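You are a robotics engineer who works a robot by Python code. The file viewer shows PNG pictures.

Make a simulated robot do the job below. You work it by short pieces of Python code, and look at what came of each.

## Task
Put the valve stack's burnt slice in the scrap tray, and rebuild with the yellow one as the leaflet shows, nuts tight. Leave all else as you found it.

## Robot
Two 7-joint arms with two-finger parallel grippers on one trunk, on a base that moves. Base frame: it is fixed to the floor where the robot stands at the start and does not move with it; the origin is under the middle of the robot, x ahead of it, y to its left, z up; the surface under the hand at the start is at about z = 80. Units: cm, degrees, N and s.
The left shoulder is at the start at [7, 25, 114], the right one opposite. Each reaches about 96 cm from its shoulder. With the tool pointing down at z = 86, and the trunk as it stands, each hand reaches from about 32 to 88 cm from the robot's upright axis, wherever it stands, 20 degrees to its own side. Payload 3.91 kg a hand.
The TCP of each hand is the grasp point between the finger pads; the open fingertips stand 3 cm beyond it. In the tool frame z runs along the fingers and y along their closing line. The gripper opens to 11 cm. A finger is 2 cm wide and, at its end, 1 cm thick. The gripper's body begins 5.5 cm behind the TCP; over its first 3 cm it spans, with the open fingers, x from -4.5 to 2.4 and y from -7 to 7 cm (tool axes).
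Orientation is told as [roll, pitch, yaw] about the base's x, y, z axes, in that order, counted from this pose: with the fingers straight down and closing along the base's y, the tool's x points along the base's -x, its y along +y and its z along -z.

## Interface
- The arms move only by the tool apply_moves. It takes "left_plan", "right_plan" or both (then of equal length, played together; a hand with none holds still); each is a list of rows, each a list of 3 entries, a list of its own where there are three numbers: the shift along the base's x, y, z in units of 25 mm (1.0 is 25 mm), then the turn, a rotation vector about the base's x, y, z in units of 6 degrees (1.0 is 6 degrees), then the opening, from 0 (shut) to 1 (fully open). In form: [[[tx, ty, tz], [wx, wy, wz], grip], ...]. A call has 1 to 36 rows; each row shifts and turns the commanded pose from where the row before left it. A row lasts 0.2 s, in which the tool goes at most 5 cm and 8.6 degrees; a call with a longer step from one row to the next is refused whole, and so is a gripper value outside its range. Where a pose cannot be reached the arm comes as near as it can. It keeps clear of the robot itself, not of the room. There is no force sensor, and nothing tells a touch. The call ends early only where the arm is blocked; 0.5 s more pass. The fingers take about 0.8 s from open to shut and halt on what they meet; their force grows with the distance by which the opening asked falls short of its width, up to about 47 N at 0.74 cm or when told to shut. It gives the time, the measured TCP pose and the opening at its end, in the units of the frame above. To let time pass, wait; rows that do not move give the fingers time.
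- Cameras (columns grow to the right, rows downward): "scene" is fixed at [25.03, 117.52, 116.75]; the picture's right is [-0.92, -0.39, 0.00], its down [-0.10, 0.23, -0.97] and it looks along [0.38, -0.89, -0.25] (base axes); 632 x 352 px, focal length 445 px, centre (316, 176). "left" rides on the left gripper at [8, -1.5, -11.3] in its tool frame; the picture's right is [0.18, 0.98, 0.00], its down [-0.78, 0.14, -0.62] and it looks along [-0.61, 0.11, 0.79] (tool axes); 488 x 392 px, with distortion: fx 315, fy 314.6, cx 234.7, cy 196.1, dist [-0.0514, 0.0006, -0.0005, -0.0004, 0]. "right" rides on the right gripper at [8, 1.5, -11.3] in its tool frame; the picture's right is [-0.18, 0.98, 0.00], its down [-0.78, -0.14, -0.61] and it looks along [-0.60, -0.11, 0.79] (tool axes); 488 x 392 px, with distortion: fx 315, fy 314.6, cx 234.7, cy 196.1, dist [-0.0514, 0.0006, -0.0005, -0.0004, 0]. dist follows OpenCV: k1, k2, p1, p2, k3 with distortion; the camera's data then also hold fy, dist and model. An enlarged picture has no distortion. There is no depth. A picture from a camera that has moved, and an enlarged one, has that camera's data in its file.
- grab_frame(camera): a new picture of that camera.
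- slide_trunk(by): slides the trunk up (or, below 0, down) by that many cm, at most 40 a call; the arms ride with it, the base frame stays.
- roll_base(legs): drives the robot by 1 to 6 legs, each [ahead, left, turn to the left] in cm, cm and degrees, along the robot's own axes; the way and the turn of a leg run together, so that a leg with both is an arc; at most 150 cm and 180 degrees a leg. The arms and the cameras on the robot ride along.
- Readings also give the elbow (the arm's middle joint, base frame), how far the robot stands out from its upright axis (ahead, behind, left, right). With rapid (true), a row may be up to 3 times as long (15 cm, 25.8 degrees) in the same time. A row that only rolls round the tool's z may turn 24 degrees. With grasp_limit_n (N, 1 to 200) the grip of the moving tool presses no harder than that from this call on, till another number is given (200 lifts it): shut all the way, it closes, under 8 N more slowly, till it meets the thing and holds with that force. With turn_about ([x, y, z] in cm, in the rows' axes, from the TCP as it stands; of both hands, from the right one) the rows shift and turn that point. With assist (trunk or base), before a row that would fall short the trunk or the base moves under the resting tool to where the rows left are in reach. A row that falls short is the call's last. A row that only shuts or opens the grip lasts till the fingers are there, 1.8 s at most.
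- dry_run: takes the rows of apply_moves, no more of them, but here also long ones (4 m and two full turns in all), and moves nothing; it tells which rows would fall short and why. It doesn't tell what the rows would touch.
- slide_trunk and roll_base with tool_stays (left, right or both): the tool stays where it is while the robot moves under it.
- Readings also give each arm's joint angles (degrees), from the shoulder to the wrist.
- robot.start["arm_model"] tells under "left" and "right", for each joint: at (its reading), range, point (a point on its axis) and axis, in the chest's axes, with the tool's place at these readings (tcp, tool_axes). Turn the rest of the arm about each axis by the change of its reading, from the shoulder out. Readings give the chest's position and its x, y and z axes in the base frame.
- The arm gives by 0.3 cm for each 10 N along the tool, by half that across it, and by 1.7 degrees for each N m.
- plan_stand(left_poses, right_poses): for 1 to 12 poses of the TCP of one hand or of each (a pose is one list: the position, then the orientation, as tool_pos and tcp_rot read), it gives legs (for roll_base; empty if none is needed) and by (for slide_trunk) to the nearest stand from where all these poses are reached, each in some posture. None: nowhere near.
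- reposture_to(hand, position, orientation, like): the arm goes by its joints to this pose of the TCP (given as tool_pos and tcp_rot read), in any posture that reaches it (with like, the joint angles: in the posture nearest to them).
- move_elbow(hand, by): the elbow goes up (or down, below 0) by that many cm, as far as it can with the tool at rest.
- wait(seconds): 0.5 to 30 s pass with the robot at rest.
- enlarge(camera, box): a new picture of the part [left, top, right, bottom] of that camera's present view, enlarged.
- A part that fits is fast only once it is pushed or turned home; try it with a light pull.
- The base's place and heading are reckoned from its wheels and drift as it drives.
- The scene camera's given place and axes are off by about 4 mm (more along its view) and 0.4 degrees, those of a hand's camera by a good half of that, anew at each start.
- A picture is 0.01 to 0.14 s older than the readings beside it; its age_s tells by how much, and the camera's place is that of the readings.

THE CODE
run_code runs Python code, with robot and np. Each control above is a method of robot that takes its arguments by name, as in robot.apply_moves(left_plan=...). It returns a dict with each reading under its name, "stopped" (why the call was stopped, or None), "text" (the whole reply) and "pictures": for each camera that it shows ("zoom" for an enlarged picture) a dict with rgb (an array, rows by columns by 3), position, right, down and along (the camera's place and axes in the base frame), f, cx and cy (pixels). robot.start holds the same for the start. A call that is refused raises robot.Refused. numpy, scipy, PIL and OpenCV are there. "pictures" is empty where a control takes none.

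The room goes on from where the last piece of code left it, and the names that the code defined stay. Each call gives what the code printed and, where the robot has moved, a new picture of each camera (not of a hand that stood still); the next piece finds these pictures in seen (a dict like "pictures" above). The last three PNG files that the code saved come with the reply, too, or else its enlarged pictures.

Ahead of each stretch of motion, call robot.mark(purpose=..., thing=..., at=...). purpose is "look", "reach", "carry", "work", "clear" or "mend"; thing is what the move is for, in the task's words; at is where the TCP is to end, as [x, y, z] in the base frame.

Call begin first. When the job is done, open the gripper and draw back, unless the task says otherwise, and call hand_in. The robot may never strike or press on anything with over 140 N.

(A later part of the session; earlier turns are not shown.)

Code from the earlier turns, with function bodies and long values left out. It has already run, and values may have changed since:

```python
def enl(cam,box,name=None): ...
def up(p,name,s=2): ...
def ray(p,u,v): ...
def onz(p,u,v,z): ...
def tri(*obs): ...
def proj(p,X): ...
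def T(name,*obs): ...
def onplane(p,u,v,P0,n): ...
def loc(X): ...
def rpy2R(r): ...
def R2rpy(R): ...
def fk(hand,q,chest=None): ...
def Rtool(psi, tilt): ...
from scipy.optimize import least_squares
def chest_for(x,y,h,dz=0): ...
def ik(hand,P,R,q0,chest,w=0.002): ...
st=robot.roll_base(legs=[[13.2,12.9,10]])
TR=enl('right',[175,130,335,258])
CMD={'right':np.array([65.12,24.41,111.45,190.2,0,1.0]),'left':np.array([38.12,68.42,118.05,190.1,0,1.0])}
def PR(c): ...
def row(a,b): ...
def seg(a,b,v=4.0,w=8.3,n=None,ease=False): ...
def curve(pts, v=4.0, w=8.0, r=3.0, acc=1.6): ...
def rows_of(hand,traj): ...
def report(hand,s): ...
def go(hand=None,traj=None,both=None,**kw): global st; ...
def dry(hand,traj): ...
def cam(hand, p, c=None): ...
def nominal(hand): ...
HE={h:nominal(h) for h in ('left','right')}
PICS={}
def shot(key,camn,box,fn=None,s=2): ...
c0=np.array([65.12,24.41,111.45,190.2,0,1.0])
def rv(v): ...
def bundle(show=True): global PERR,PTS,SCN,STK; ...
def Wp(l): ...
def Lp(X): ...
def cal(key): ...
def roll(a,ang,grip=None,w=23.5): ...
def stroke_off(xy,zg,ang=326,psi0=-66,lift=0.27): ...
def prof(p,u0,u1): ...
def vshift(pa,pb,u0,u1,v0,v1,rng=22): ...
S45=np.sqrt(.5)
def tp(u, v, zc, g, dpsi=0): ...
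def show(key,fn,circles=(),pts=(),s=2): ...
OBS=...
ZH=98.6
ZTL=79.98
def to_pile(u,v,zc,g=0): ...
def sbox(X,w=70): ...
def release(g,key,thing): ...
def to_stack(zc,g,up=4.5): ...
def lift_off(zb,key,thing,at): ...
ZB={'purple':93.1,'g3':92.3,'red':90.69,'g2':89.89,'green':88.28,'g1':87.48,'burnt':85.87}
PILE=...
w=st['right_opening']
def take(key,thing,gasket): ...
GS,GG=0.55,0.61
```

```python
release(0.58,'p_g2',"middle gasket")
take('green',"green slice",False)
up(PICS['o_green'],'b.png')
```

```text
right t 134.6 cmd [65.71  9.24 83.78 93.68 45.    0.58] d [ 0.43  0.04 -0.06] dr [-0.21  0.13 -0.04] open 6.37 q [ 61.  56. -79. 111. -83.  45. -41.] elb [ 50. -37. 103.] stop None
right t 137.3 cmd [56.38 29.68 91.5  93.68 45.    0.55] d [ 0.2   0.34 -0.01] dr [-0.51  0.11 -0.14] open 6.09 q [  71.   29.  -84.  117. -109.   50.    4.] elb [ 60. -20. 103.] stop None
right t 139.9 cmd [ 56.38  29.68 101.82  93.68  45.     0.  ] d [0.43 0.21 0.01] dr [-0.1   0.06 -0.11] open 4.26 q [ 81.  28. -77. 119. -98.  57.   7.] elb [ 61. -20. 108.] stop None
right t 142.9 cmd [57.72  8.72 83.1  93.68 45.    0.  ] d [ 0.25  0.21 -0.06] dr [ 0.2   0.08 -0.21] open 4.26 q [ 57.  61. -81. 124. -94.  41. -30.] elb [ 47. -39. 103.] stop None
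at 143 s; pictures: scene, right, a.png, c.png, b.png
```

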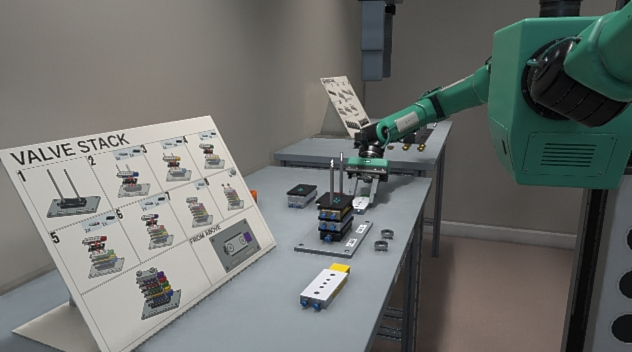

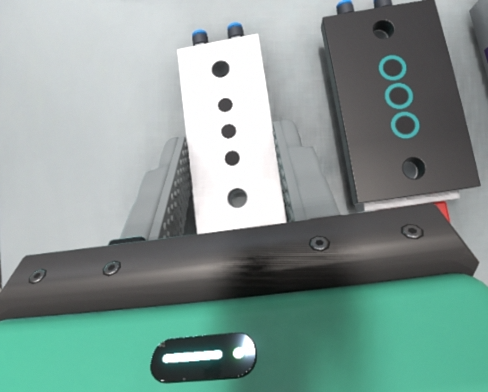

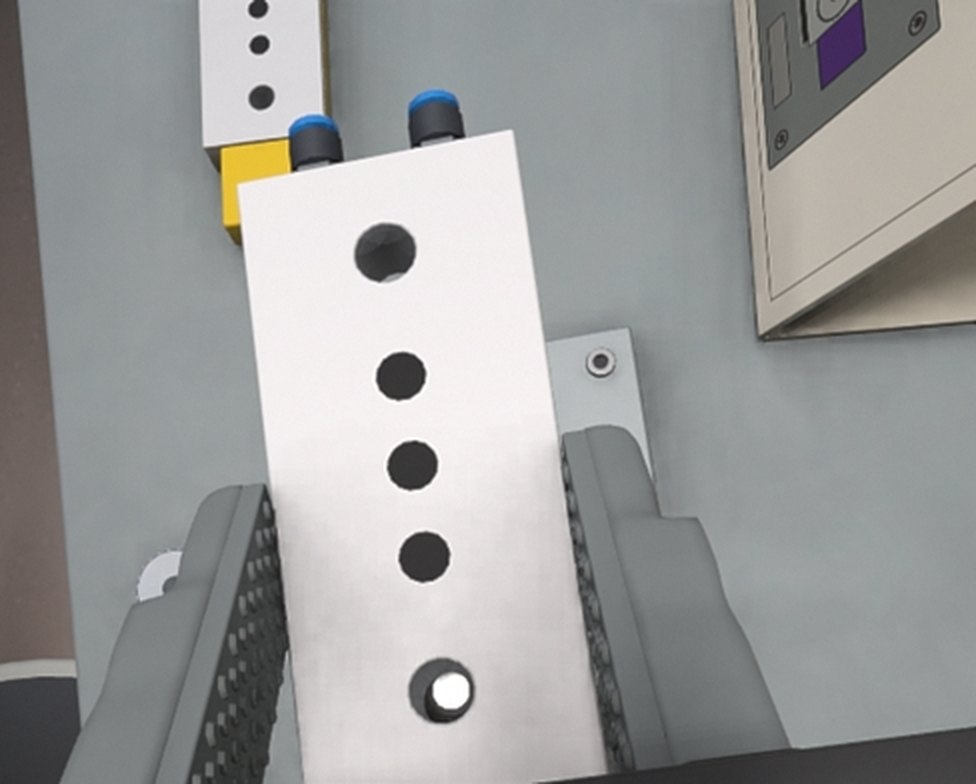

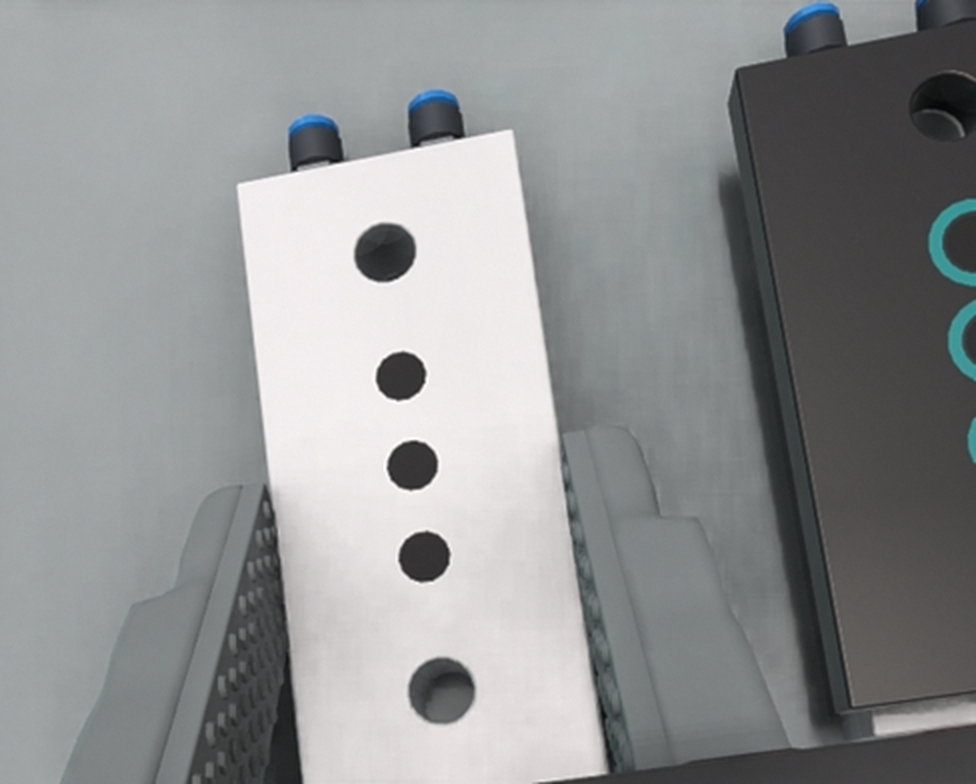

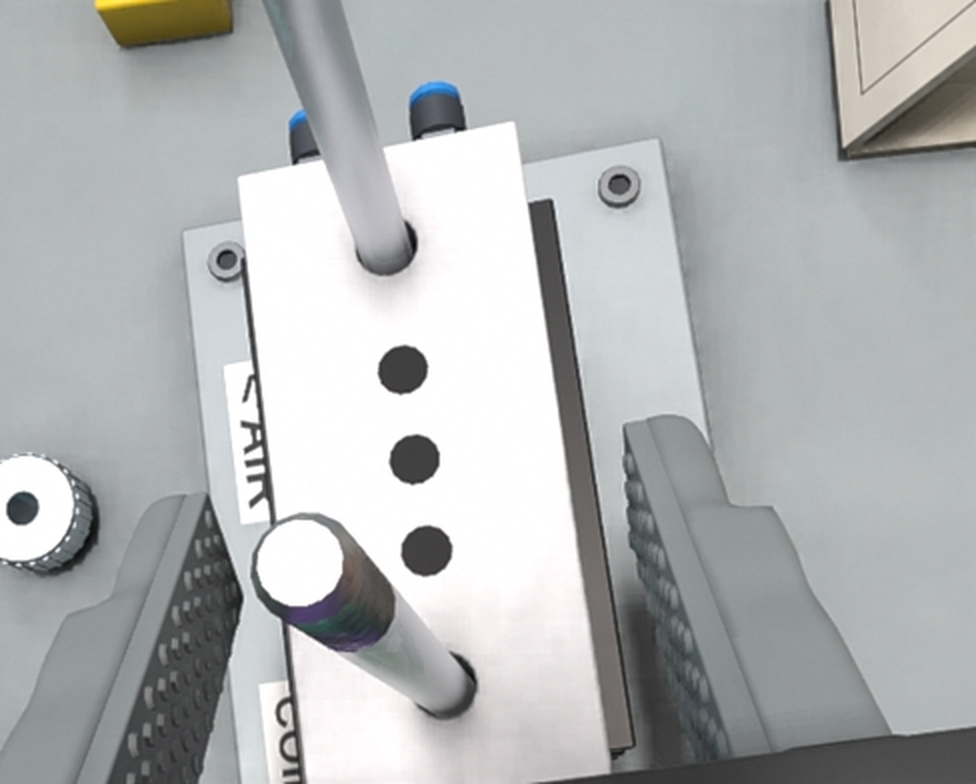

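```python
release(GS,'p_green',"green slice")
take('g1',"lower gasket",True)
up(PICS['so_g1'],'b.png')
```

```text
right t 143.5 cmd [57.72  8.72 83.1  93.68 45.    0.55] d [0.26 0.13 0.03] dr [-0.01  0.14 -0.14] open 6.08 q [ 57.  61. -81. 124. -94.  41. -31.] elb [ 47. -39. 103.] stop None
right t 145.9 cmd [56.38 29.68 89.8  93.68 45.    0.61] d [0.21 0.3  0.14] dr [-0.11  0.21 -0.07] open 6.69 q [  66.   29.  -81.  117. -111.   52.    2.] elb [ 59. -21. 100.] stop None
right t 149.2 cmd [ 56.38  29.68 100.92  93.68  45.     0.  ] d [0.04 0.2  0.12] dr [-0.09 -0.15 -0.13] open 5.28 q [  76.   28.  -75.  120. -102.   59.    7.] elb [ 61. -20. 106.] stop None
right t 152.1 cmd [57.72  8.72 83.8  93.68 45.    0.  ] d [0.16 0.02 0.12] dr [-0.1  -0.08 -0.15] open 5.28 q [ 54.  61. -76. 125. -94.  43. -30.] elb [ 46. -40. 102.] stop None
at 152 s; pictures: scene, right, a.png, c.png, b.png
```

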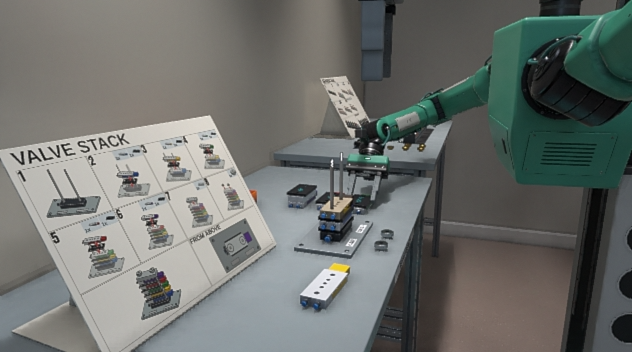

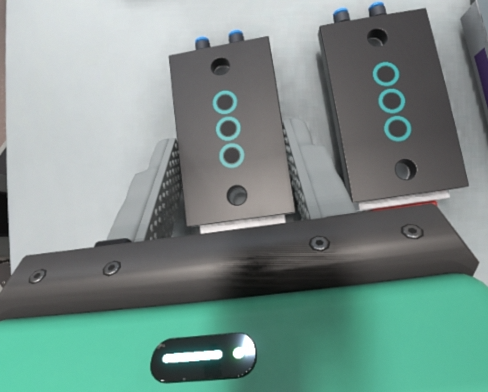

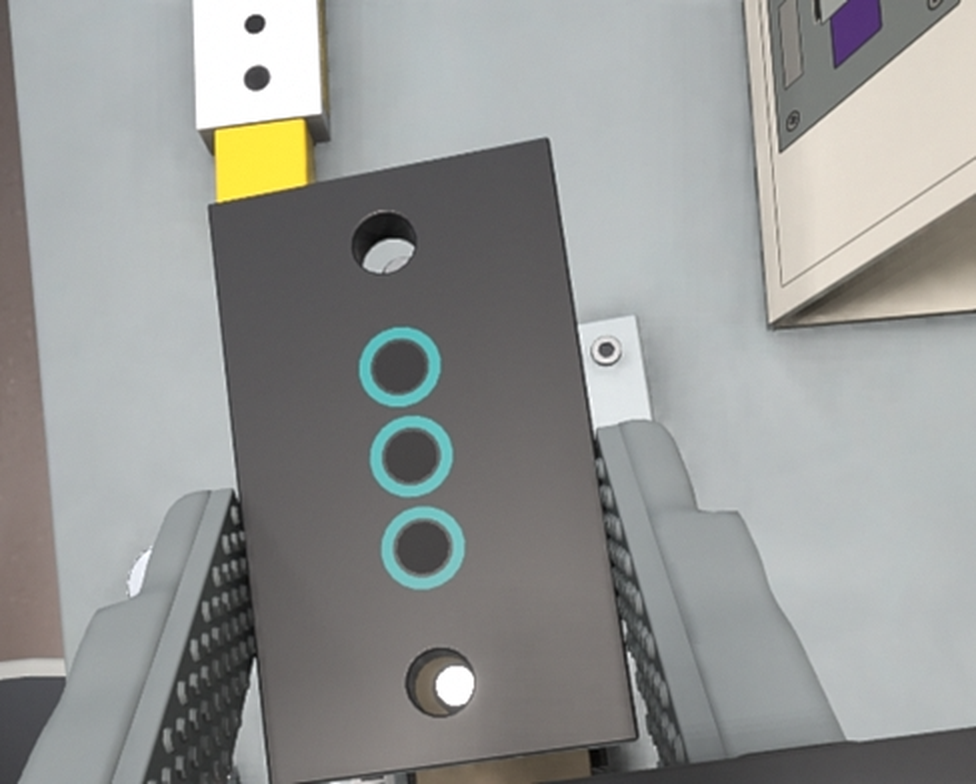

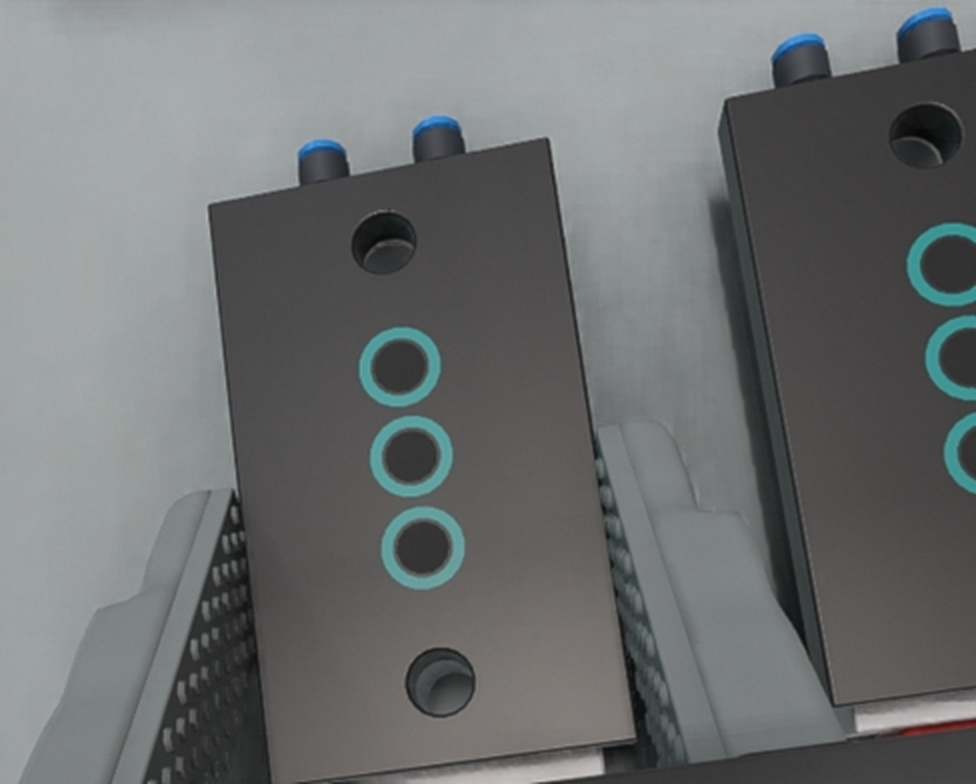

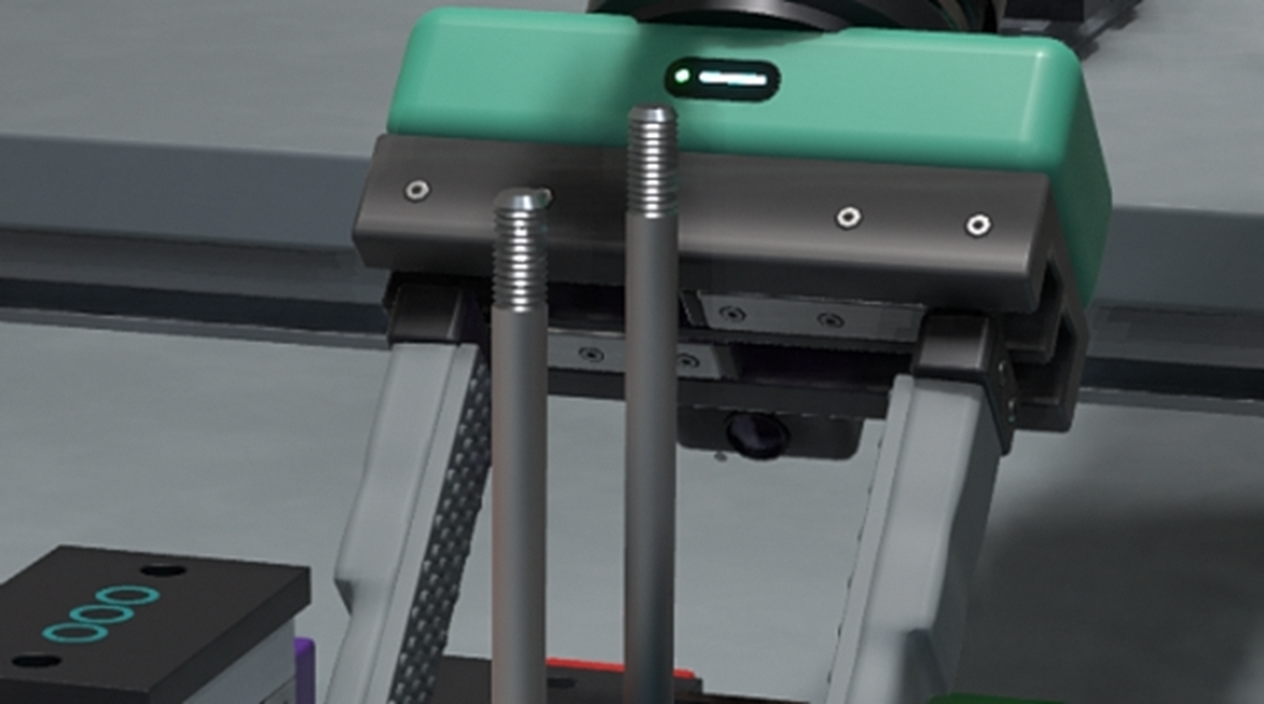

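```python
TR['cmd']=c0;TR['cam']='right';PICS['TR']=TR; c=cal('TR')
tq=[onz(c,u/2,v/2,z) for u,v,z in [(104,238,80.1),(840,143,80.1),(201,583,80.4),(831,511,80.4),(84,312,83.6),(877,212,83.6)]]
print(np.array(tq))
release(0.58,'p_g1',"lower gasket")
key='burnt';zc=ZB[key]+0.3
robot.mark(purpose="reach",thing="burnt slice",at=list(tp(0,0,zc,GS)[:3]))
go('right',to_stack(zc,GS)); shot('o_burnt','right',[110,0,390,225],'c.png')
lift_off(ZB[key],key,"burnt slice",[89.8,26,83.5])
```

```text
[[85.18 17.72 80.1 ]
 [82.25 36.88 80.1 ]
 [97.55 19.69 80.4 ]
 [94.6  38.49 80.4 ]
 [85.1  17.59 83.6 ]
 [82.11 37.07 83.6 ]]
right t 152.7 cmd [57.72  8.72 83.8  93.68 45.    0.58] d [ 0.17  0.12 -0.12] dr [-0.01  0.14 -0.24] open 6.36 q [ 53.  60. -77. 124. -94.  43. -30.] elb [ 46. -39. 102.] stop None
right t 155.1 cmd [56.38 29.68 89.09 93.68 45.    0.55] d [ 0.48  0.15 -0.07] dr [-0.11  0.14 -0.04] open 6.08 q [  64.   29.  -79.  116. -112.   53.    1.] elb [ 58. -21.  98.] stop None
right t 157.9 cmd [ 56.38  29.68 101.82  93.68  45.     0.  ] d [ 0.37  0.22 -0.1 ] dr [-0.19 -0.15 -0.03] open 4.33 q [  75.   27.  -72.  119. -101.   62.    6.] elb [ 61. -19. 105.] stop None
at 158 s; pictures: scene, right, c.png, a.png, b.png
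```

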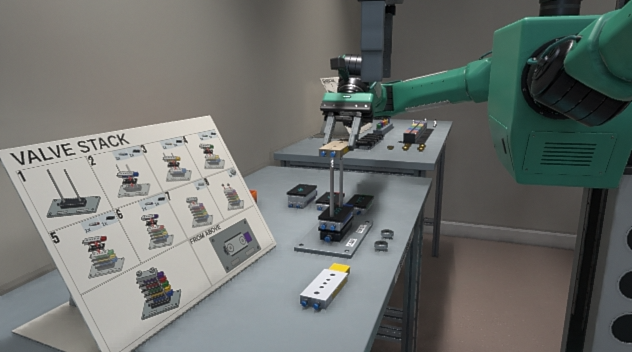

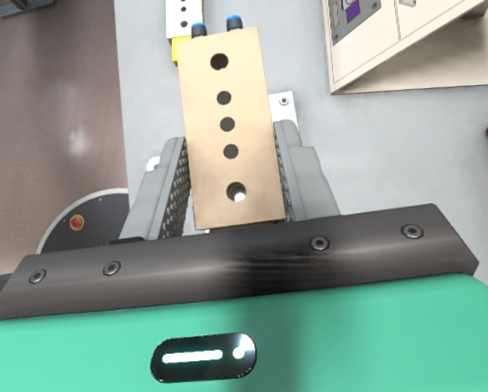

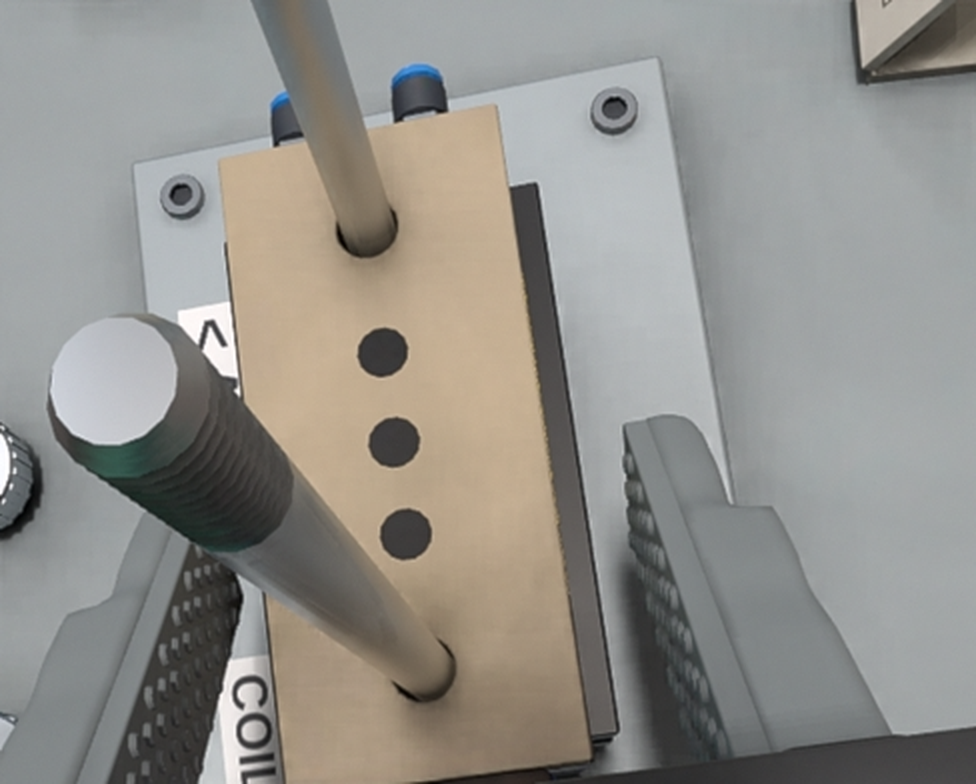

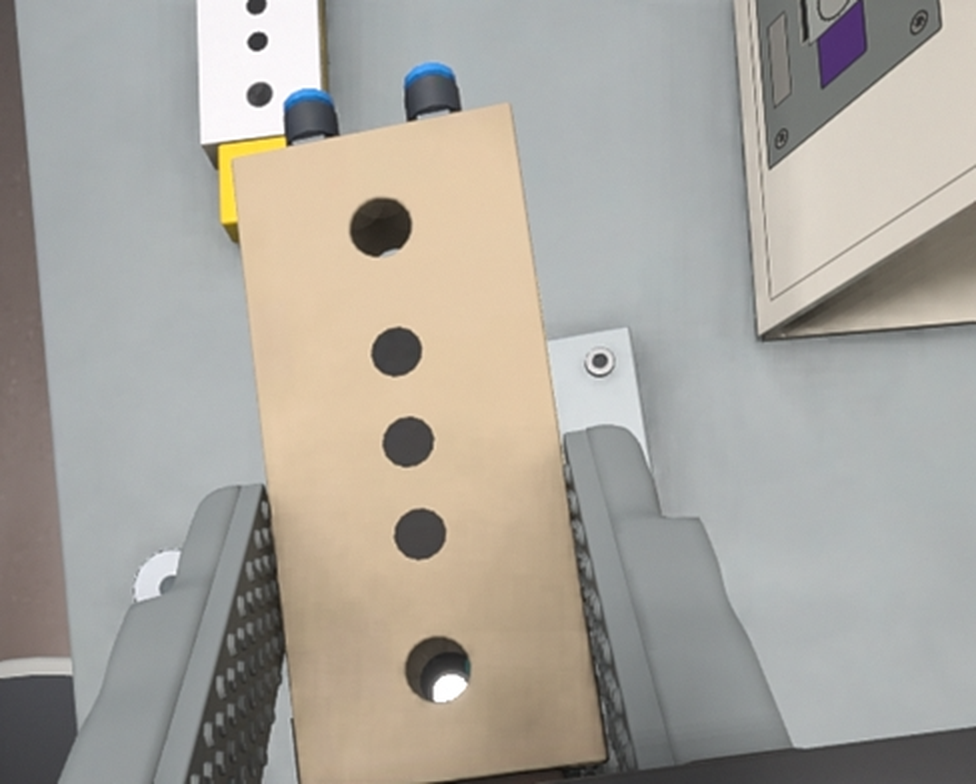

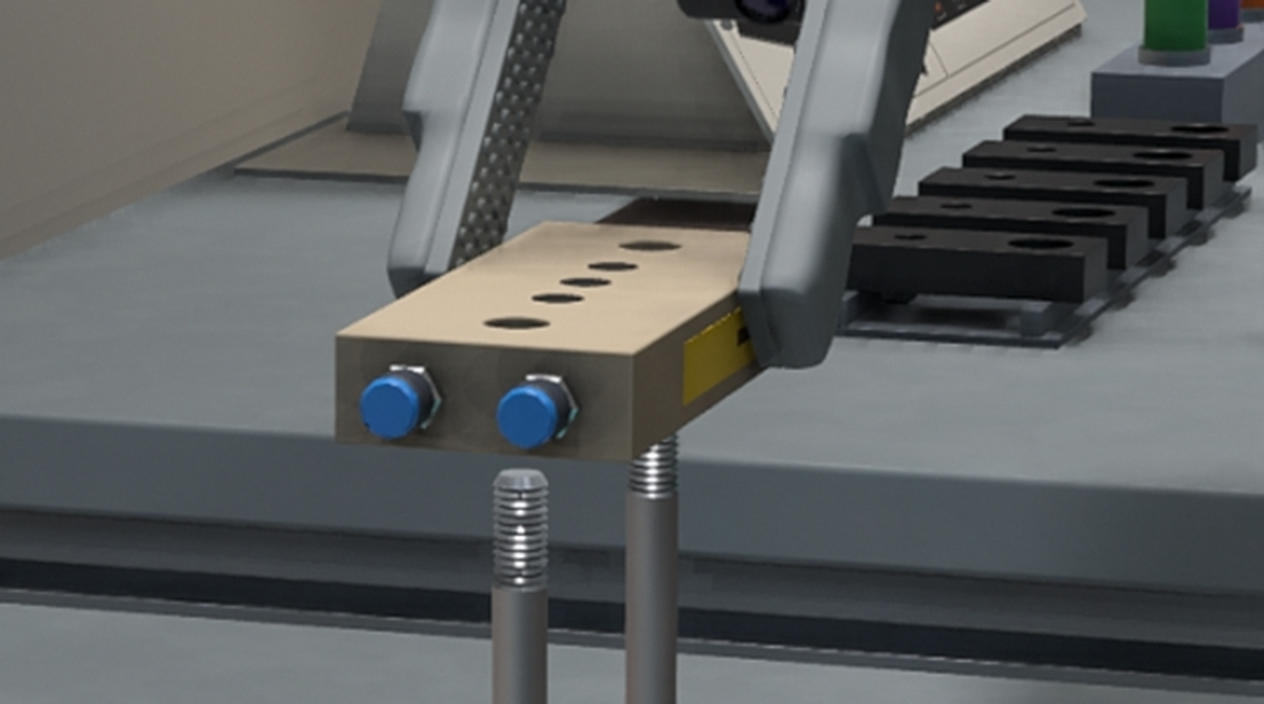

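```python
a=CMD['right'].copy()
e=np.array([89.9,26.9,88.0,98.5,45,0])
tr=curve([a,a+[6,-1.5,1.3,0,0,0],[88.5,26.8,98,98,45,0],e],v=4.2,r=[3,6])
dry('right',tr); go('right',tr)
p=dict(seen['right']) if False else None
shot('tray1','right',[60,0,420,290],'a.png')
```

```text
13 every row is in reach
right t 161.6 cmd [89.9 26.9 88.  98.5 45.   0. ] d [0.39 0.2  0.11] dr [-0.21  0.04 -0.23] open 4.33 q [ 72.  10. -64.  42. -77.  70. -68.] elb [ 61.  -8. 102.] stop None
at 162 s; pictures: scene, right, a.png
```

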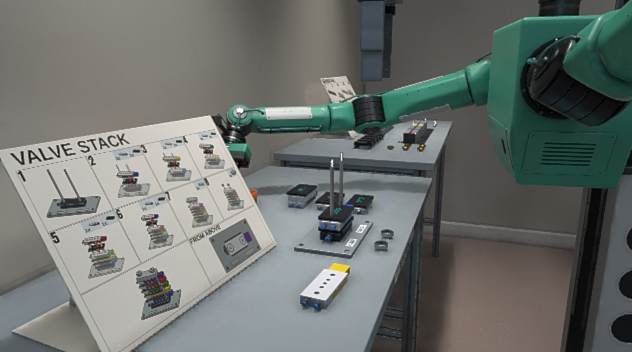

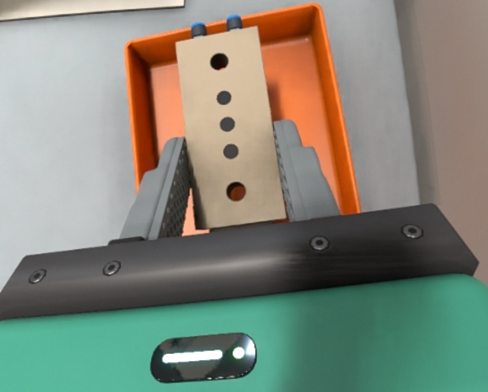

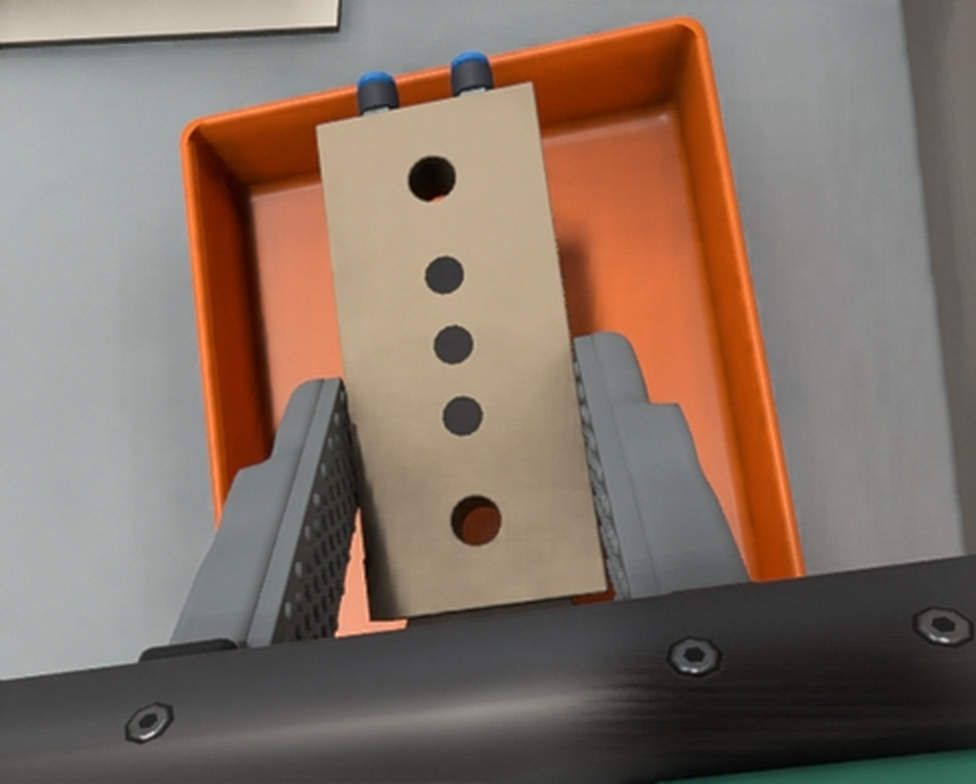

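```python
c=cal('tray1'); h=np.array([np.cos(np.radians(98.5)),np.sin(np.radians(98.5)),0]); s_=np.array([h[1],-h[0],0])
cen=CMD['right'][:3]+2.92*h
for n,u,v,z in [('rim L',181,126,83.6),('rim R',704,12,83.6),('floor L',247,190,80.4),('floor R',676,104,80.4),('rim R2',803,575,83.6)]:
    X=onz(c,u/2,v/2,z);print(n,X,(X-cen)@s_,(X-cen)@h)
print(tri((cal('TR'),877/2,212/2),(c,181/2,126/2)),tri((cal('TR'),831/2,511/2),(c,672/2,110/2)))
```

```text
rim L [82.04 36.66 83.6 ] -6.3315960498111945 7.893895895936726
rim R [94.61 38.73 83.6 ] 6.4109032794602205 8.087793194188988
floor L [82.42 36.73 80.4 ] -5.947340992512249 7.907223753339759
floor R [94.36 38.62 80.4 ] 6.1454954742768955 8.008113824448085
rim R2 [96.54 25.8  83.6 ] 6.407976864357741 -4.990706995779814
(array([82.03, 36.89, 83.57]), [0.19, 0.19]) (array([94.24, 38.31, 80.74]), [0.07, 0.07])
at 162 s; pictures: none, as the robot has not moved
```

```python
e=CMD['right'].copy(); e[2]=83.35; e[:3]-=0.2*h
robot.mark(purpose="carry",thing="burnt slice",at=list(e[:3]))
go('right',seg(CMD['right'],e,v=1.5,ease=True)); shot('tray2','right',[60,0,420,290],'a.png')
release(GS,'tray3',"burnt slice"); shot('tray3','right',[60,0,420,290],'b.png')
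```

```text
right t 163.0 cmd [89.93 26.7  83.35 98.5  45.    0.  ] d [ 0.34  0.35 -0.02] dr [-0.11  0.06 -0.23] open 4.33 q [ 69.   8. -65.  37. -77.  68. -73.] elb [ 61.  -6. 101.] stop None
right t 163.5 cmd [89.93 26.7  83.35 98.5  45.    0.55] d [ 0.31  0.3  -0.02] dr [-0.22  0.11 -0.16] open 6.02 q [ 69.   8. -65.  37. -77.  68. -73.] elb [ 61.  -6. 101.] stop None
at 164 s; pictures: scene, right, a.png, b.png
```

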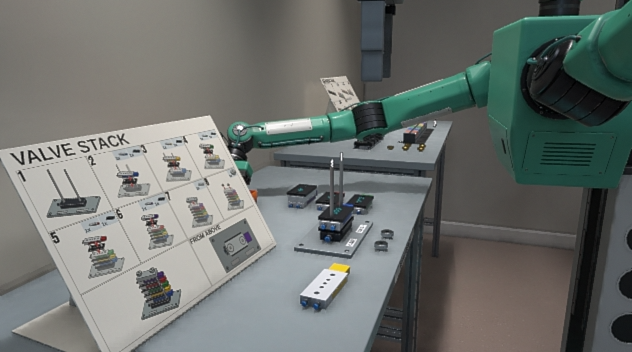

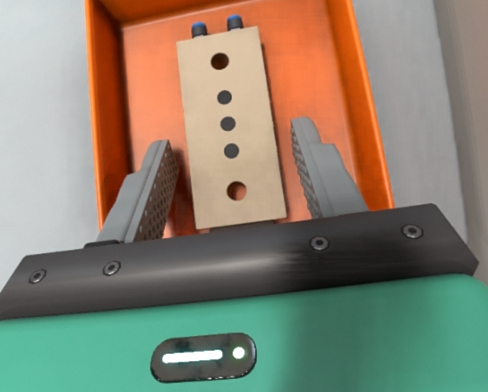

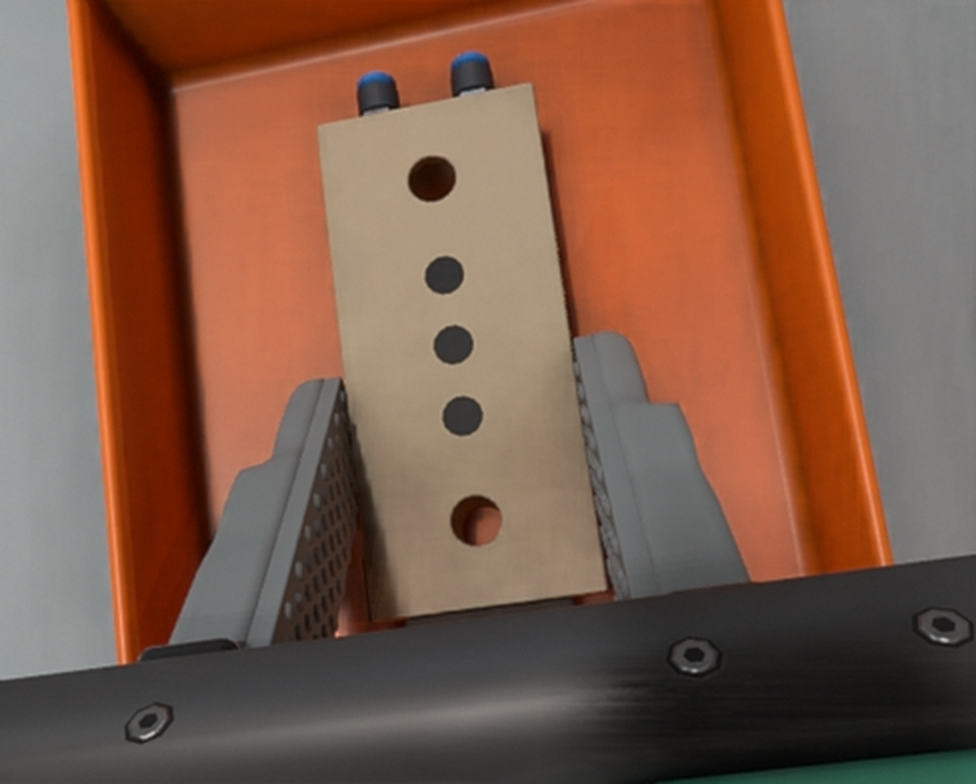

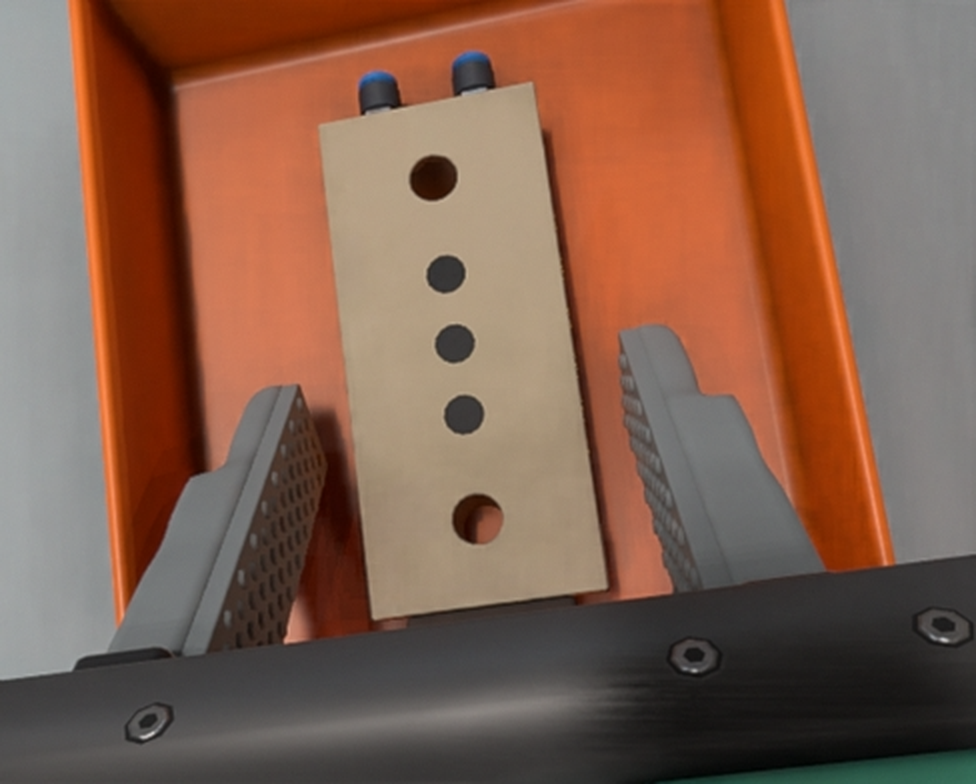

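```python
a=CMD['right'].copy(); e=tp(*PILE['g1'],0.6)+[0,0,3.5,0,0,0]
robot.mark(purpose="clear",thing="burnt slice",at=list(e[:3]))
tr=curve([a,a+[0,0,8.5,0,0,0],e+[2,1,4.5,0,0,0],e],v=4.2,r=[4,3])
go('right',tr)
YC=onz(cal('S3'),719/2,224/2,81.58+STK[2]);YA=onz(cal('S3'),538/2,430/2,81.58+STK[2]);print(YC,YA,onz(cal('h_burnt'),259/2,94/2,81.58+STK[2]),onz(cal('h_g1'),257/2,77/2,81.58+STK[2]))
YM=(YC+YA)/2; YY=np.degrees(np.arctan2(-(YA-YC)[0],(YA-YC)[1])); print(YM,YY)
VL=0.7
def lp(cen,yaw,zc,g):
    ey=np.array([-np.sin(np.radians(yaw)),np.cos(np.radians(yaw))])
    return np.r_[np.array(cen[:2])+ey*(VL+3*S45),zc+4*S45,270+yaw,45,g]
yg=lp(YM,YY,80.05+0.25,0.62); yh=yg+[0,0,6,0,0,0]
print(yg,st['left_joint angles'])
tr=seg(CMD['left'],yh,v=4,ease=True); dry('left',tr)
sh=lp(STK,STK[3],ZH+STK[2]+0.25,0); ss=lp(STK,STK[3],85.9+STK[2]+0.25,0)
print(robot.dry_run(left_plan=rows_of('left',[yh,yg,yg+[0,0,10,0,0,0],sh,ss]))['text'])
for q0 in (st['left_joint angles'],[62,70,-80,104,128,-64,86]):
    q=np.array(q0,float)
    for cc in (yh,yg,sh,ss):
        q,er=ik('left',*PR(cc),q,st);print(q.round(0),round(er,2),fk('left',q,st)[2][3].round(0))
```

```text
right t 166.8 cmd [57.72  8.72 87.3  93.68 45.    0.6 ] d [0.27 0.16 0.17] dr [-0.    0.07  0.19] open 6.51 q [ 51.  60. -68. 127. -92.  49. -28.] elb [ 46. -40. 101.] stop None
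[49.41 52.74 81.67] [49.5  59.55 81.67] [49.26 52.58 81.67] [49.46 52.54 81.67]
[49.45 56.15 81.67] -0.7772914769157498
[ 49.49  58.97  83.13 269.22  45.     0.62] [26.9, 115.7, -5.4, 117.0, 121.4, -99.0, 22.2]
15 every row is in reach
every row is in reach
[ 23.  75. -30. 106. 120. -80.  97.] 0.0 [ 13.  79. 105.]
[ 19.  72. -33. 103. 116. -77.  93.] 0.0 [ 14.  78. 102.]
[ 52.  47. -41. 120. 103. -81. 147.] 0.0 [32. 72. 98.]
[ 40.  48. -46. 118.  94. -72. 136.] 0.0 [28. 72. 94.]
[ 64.  81. -79. 106. 129. -71.  91.] 0.0 [ 14.  80. 111.]
[ 60.  79. -82. 103. 128. -66.  86.] 0.0 [ 16.  80. 109.]
[ 82.  58. -79. 120. 117. -60. 139.] 0.0 [ 31.  76. 112.]
[ 71.  57. -86. 118. 108. -50. 131.] 0.0 [ 30.  76. 107.]
at 167 s; pictures: scene, right
```

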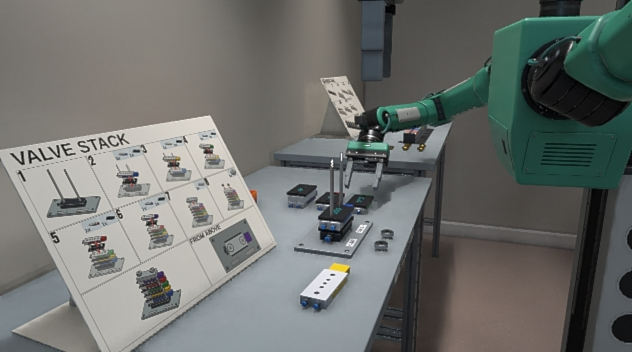

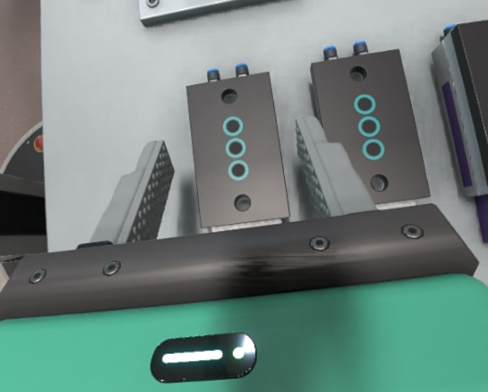

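```python
shot('LFA','left',[55,105,155,185],'b.png'); shot('LFB','left',[295,140,395,220],'c.png')
robot.mark(purpose="reach",thing="yellow slice",at=list(yg[:3]))
yh=yg+[0,0,5,0,0,0]
go('left',curve([CMD['left'],yh+[-1,1,6,-4,-3,0],yh],v=4,r=3))
shot('l1','left',[90,0,370,225],'a.png')
```

```text
left t 171.1 cmd [ 49.49  58.97  88.13 269.22  45.     0.62] d [-0.3   0.33 -0.12] dr [-0.1   0.21  0.16] open 6.77 q [-47. 110.  17. 106. 150. -57.  73.] elb [ 19.  79. 122.] stop None
at 171 s; pictures: scene, left, b.png, c.png, a.png
```

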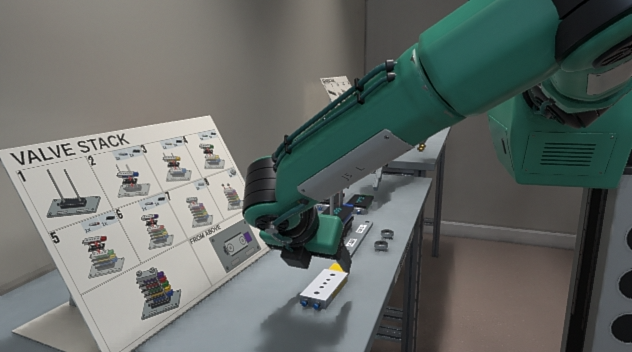

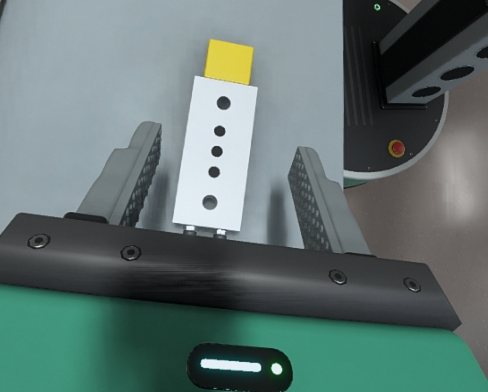

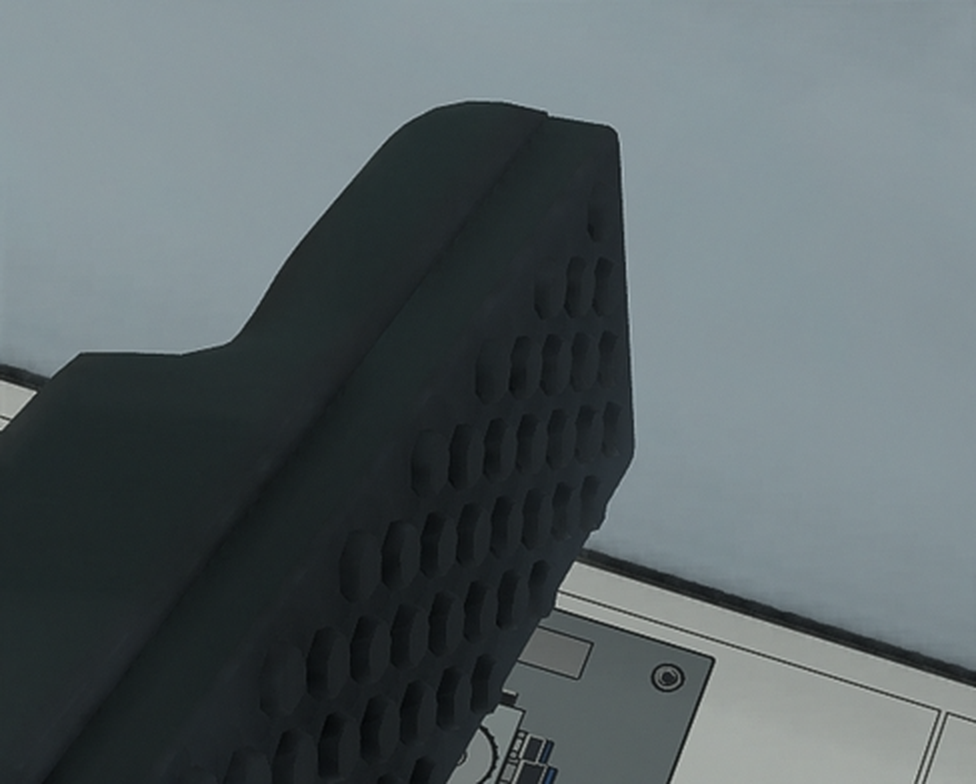

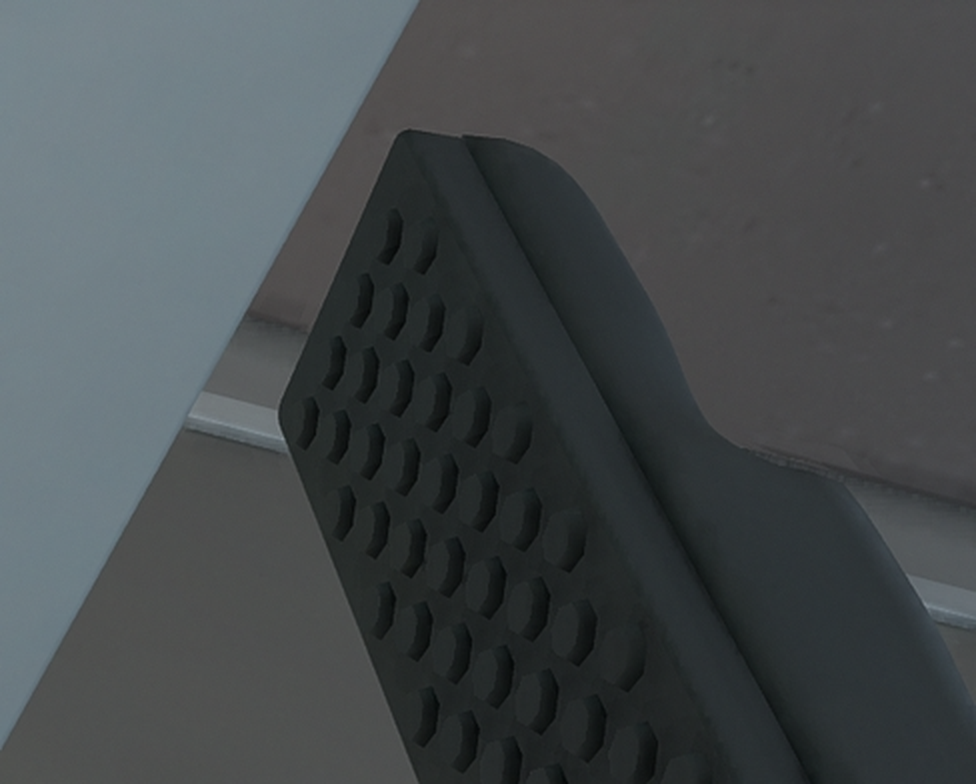

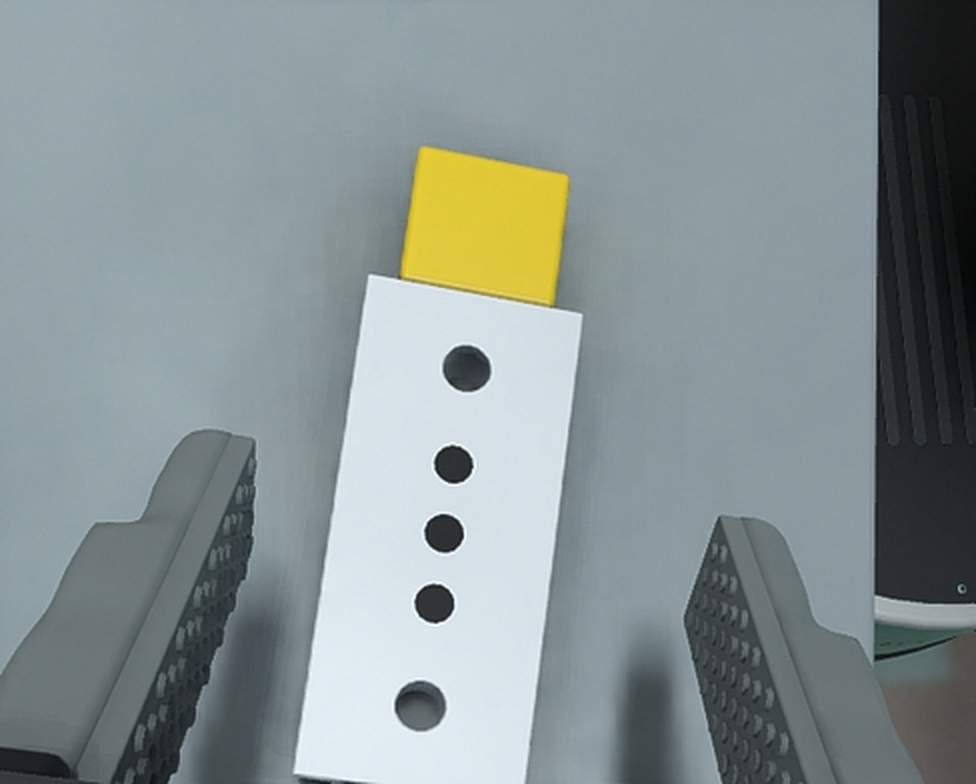

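```python
OBS+=[('LFA',('left',1,-1),619,126),('LFA',('left',-1,-1),636,457),('LFB',('left',1,1),403,123),('LFB',('left',-1,1),276,415),
      ('l1',('left',1,-1),256,438),('l1',('left',1,1),721,514),('l1',('left',-1,1),683,622)]
STK0=STK.copy(); HER0=HE['right']; SCN0=SCN
bundle(); STK=STK0
def fitpart(key,obs,level=True,x0=None):
    # obs: (part-frame point, u, v); returns the part's origin and yaw, pitch, roll in the arm's frame
    c=cal(key)
    def pose(x): return x[:3],rv([0,0,x[3]])@rv([x[4],x[5],0])
    def f(x):
        o,R=pose(x)
        return np.r_[np.concatenate([proj(c,o+R@np.array(p,float))*2-[u,v] for p,u,v in obs]),x[4:]*(30 if level else 0.3)]
    o=onz(c,obs[0][1]/2,obs[0][2]/2,c['position'][2]-16)
    s=least_squares(f,np.r_[o,0,0,0]); return s.x,s.fun[:-2].round(1)
yo=[((0,-3.4,0),467,368),((0,3.4,0),420,705),((2.2,-5,0),369,274),((-2.2,-5,0),582,315),((2.2,5,0),295,774),((0,0,0),444,533)]
print(fitpart('l1',yo)); print(fitpart('l1',yo,False))
print(robot.dry_run(left_plan=rows_of('left',[yg,yg+[0,0,10,0,0,0],sh,ss]))['text'])
```

```text
stack [56.19 32.62  0.13  3.66] +- [0.03 0.04 0.05 0.22] scene [-0.5   0.53 -0.15 -0.09 -0.43 -0.16]
heR [-0.15  0.06 -0.07  0.08 -0.24 -0.1 ] heL [ 0.13  0.33 -0.01 -0.16  0.02 -0.03] fg [0.99 0.08 2.98] tb [-0.04  0.05  0.   -0.  ]
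rms 0.4406670501645453 [('s2', ('right', -1, 1), array([-1.5, -0.1]))]
{'rodA': [-0.0, 3.41, 98.14], 'rodC': [-0.0, -3.41, 98.09], 'cap-+': [-2.17, 4.95, 96.23], 'cap++': [2.17, 4.96, 96.26], 'cap--': [-2.17, -4.98, 96.23], 'cap+-': [2.16, -4.97, 96.21], 'b-+': [-4.79, 8.8, 81.13], 'b++': [4.82, 8.78, 81.12], 'b--': [-4.79, -8.76, 81.13], 'b+-': [4.81, -8.77, 81.09]}
  pose right [ 59.5  27.8 108.   60.    0. ] [-0.01 -0.04 -0.05 -0.11  0.07  0.04]
  pose right [ 65.12  24.41 111.45 190.2    0.  ] [-0.  0. -0. -0.  0. -0.]
  pose right [ 56.43  29.26 102.6  -62.     0.  ] [ 0.01  0.07  0.07  0.05  0.01 -0.04]
  pose right [55.97 36.   99.69 20.    0.  ] [ 0.01  0.03  0.    0.03 -0.07 -0.03]
  pose right [56.38 29.68 96.32 93.68 45.  ] [-0.01 -0.06 -0.03 -0.    0.02  0.04]
  pose left [ 38.12  68.42 118.05 190.1    0.  ] [-0. -0.  0. -0. -0. -0.]
  pose left [ 49.49  58.97  88.13 269.22  45.  ] [-0. -0.  0. -0.  0. -0.]
(array([49.86, 55.74, 81.53, -0.7 , -0.  , -0.  ]), array([-0.4,  1.3,  1.4, -0.3, -1. ,  0.7,  1.1, -1.3, -1.5, -1. ,  0.5,
        0.5]))
(array([49.85, 55.74, 81.49, -0.67, -0.44, -1.2 ]), array([-0.4,  1.4,  1.4, -0.1, -1. , -0.5,  0.6, -0.5, -1.1, -1.1,  0.5,
        0.8]))
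every row is in reach
at 171 s; pictures: scene
```

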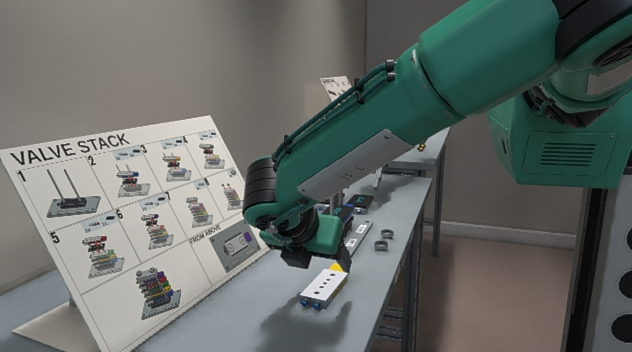

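```python
HE['right']=HER0; SCN=SCN0
YL=np.array([49.86,55.74]); yg=lp(YL,-0.7,80.3,0.56)
robot.mark(purpose="reach",thing="yellow slice",at=list(yg[:3]))
go('left',seg(CMD['left'],yg,v=1.6,ease=True)); shot('l2','left',[90,0,370,225],'a.png')
shot('sl2','scene',[280,250,380,306],'b.png')
```

```text
left t 172.8 cmd [ 49.89  58.56  83.13 269.3   45.     0.56] d [0.28 0.35 0.99] dr [-0.86 -2.08  0.04] open 6.17 q [-58. 112.  22. 104. 153. -52.  66.] elb [ 21.  79. 120.] stop None
at 173 s; pictures: scene, left, a.png, b.png
```

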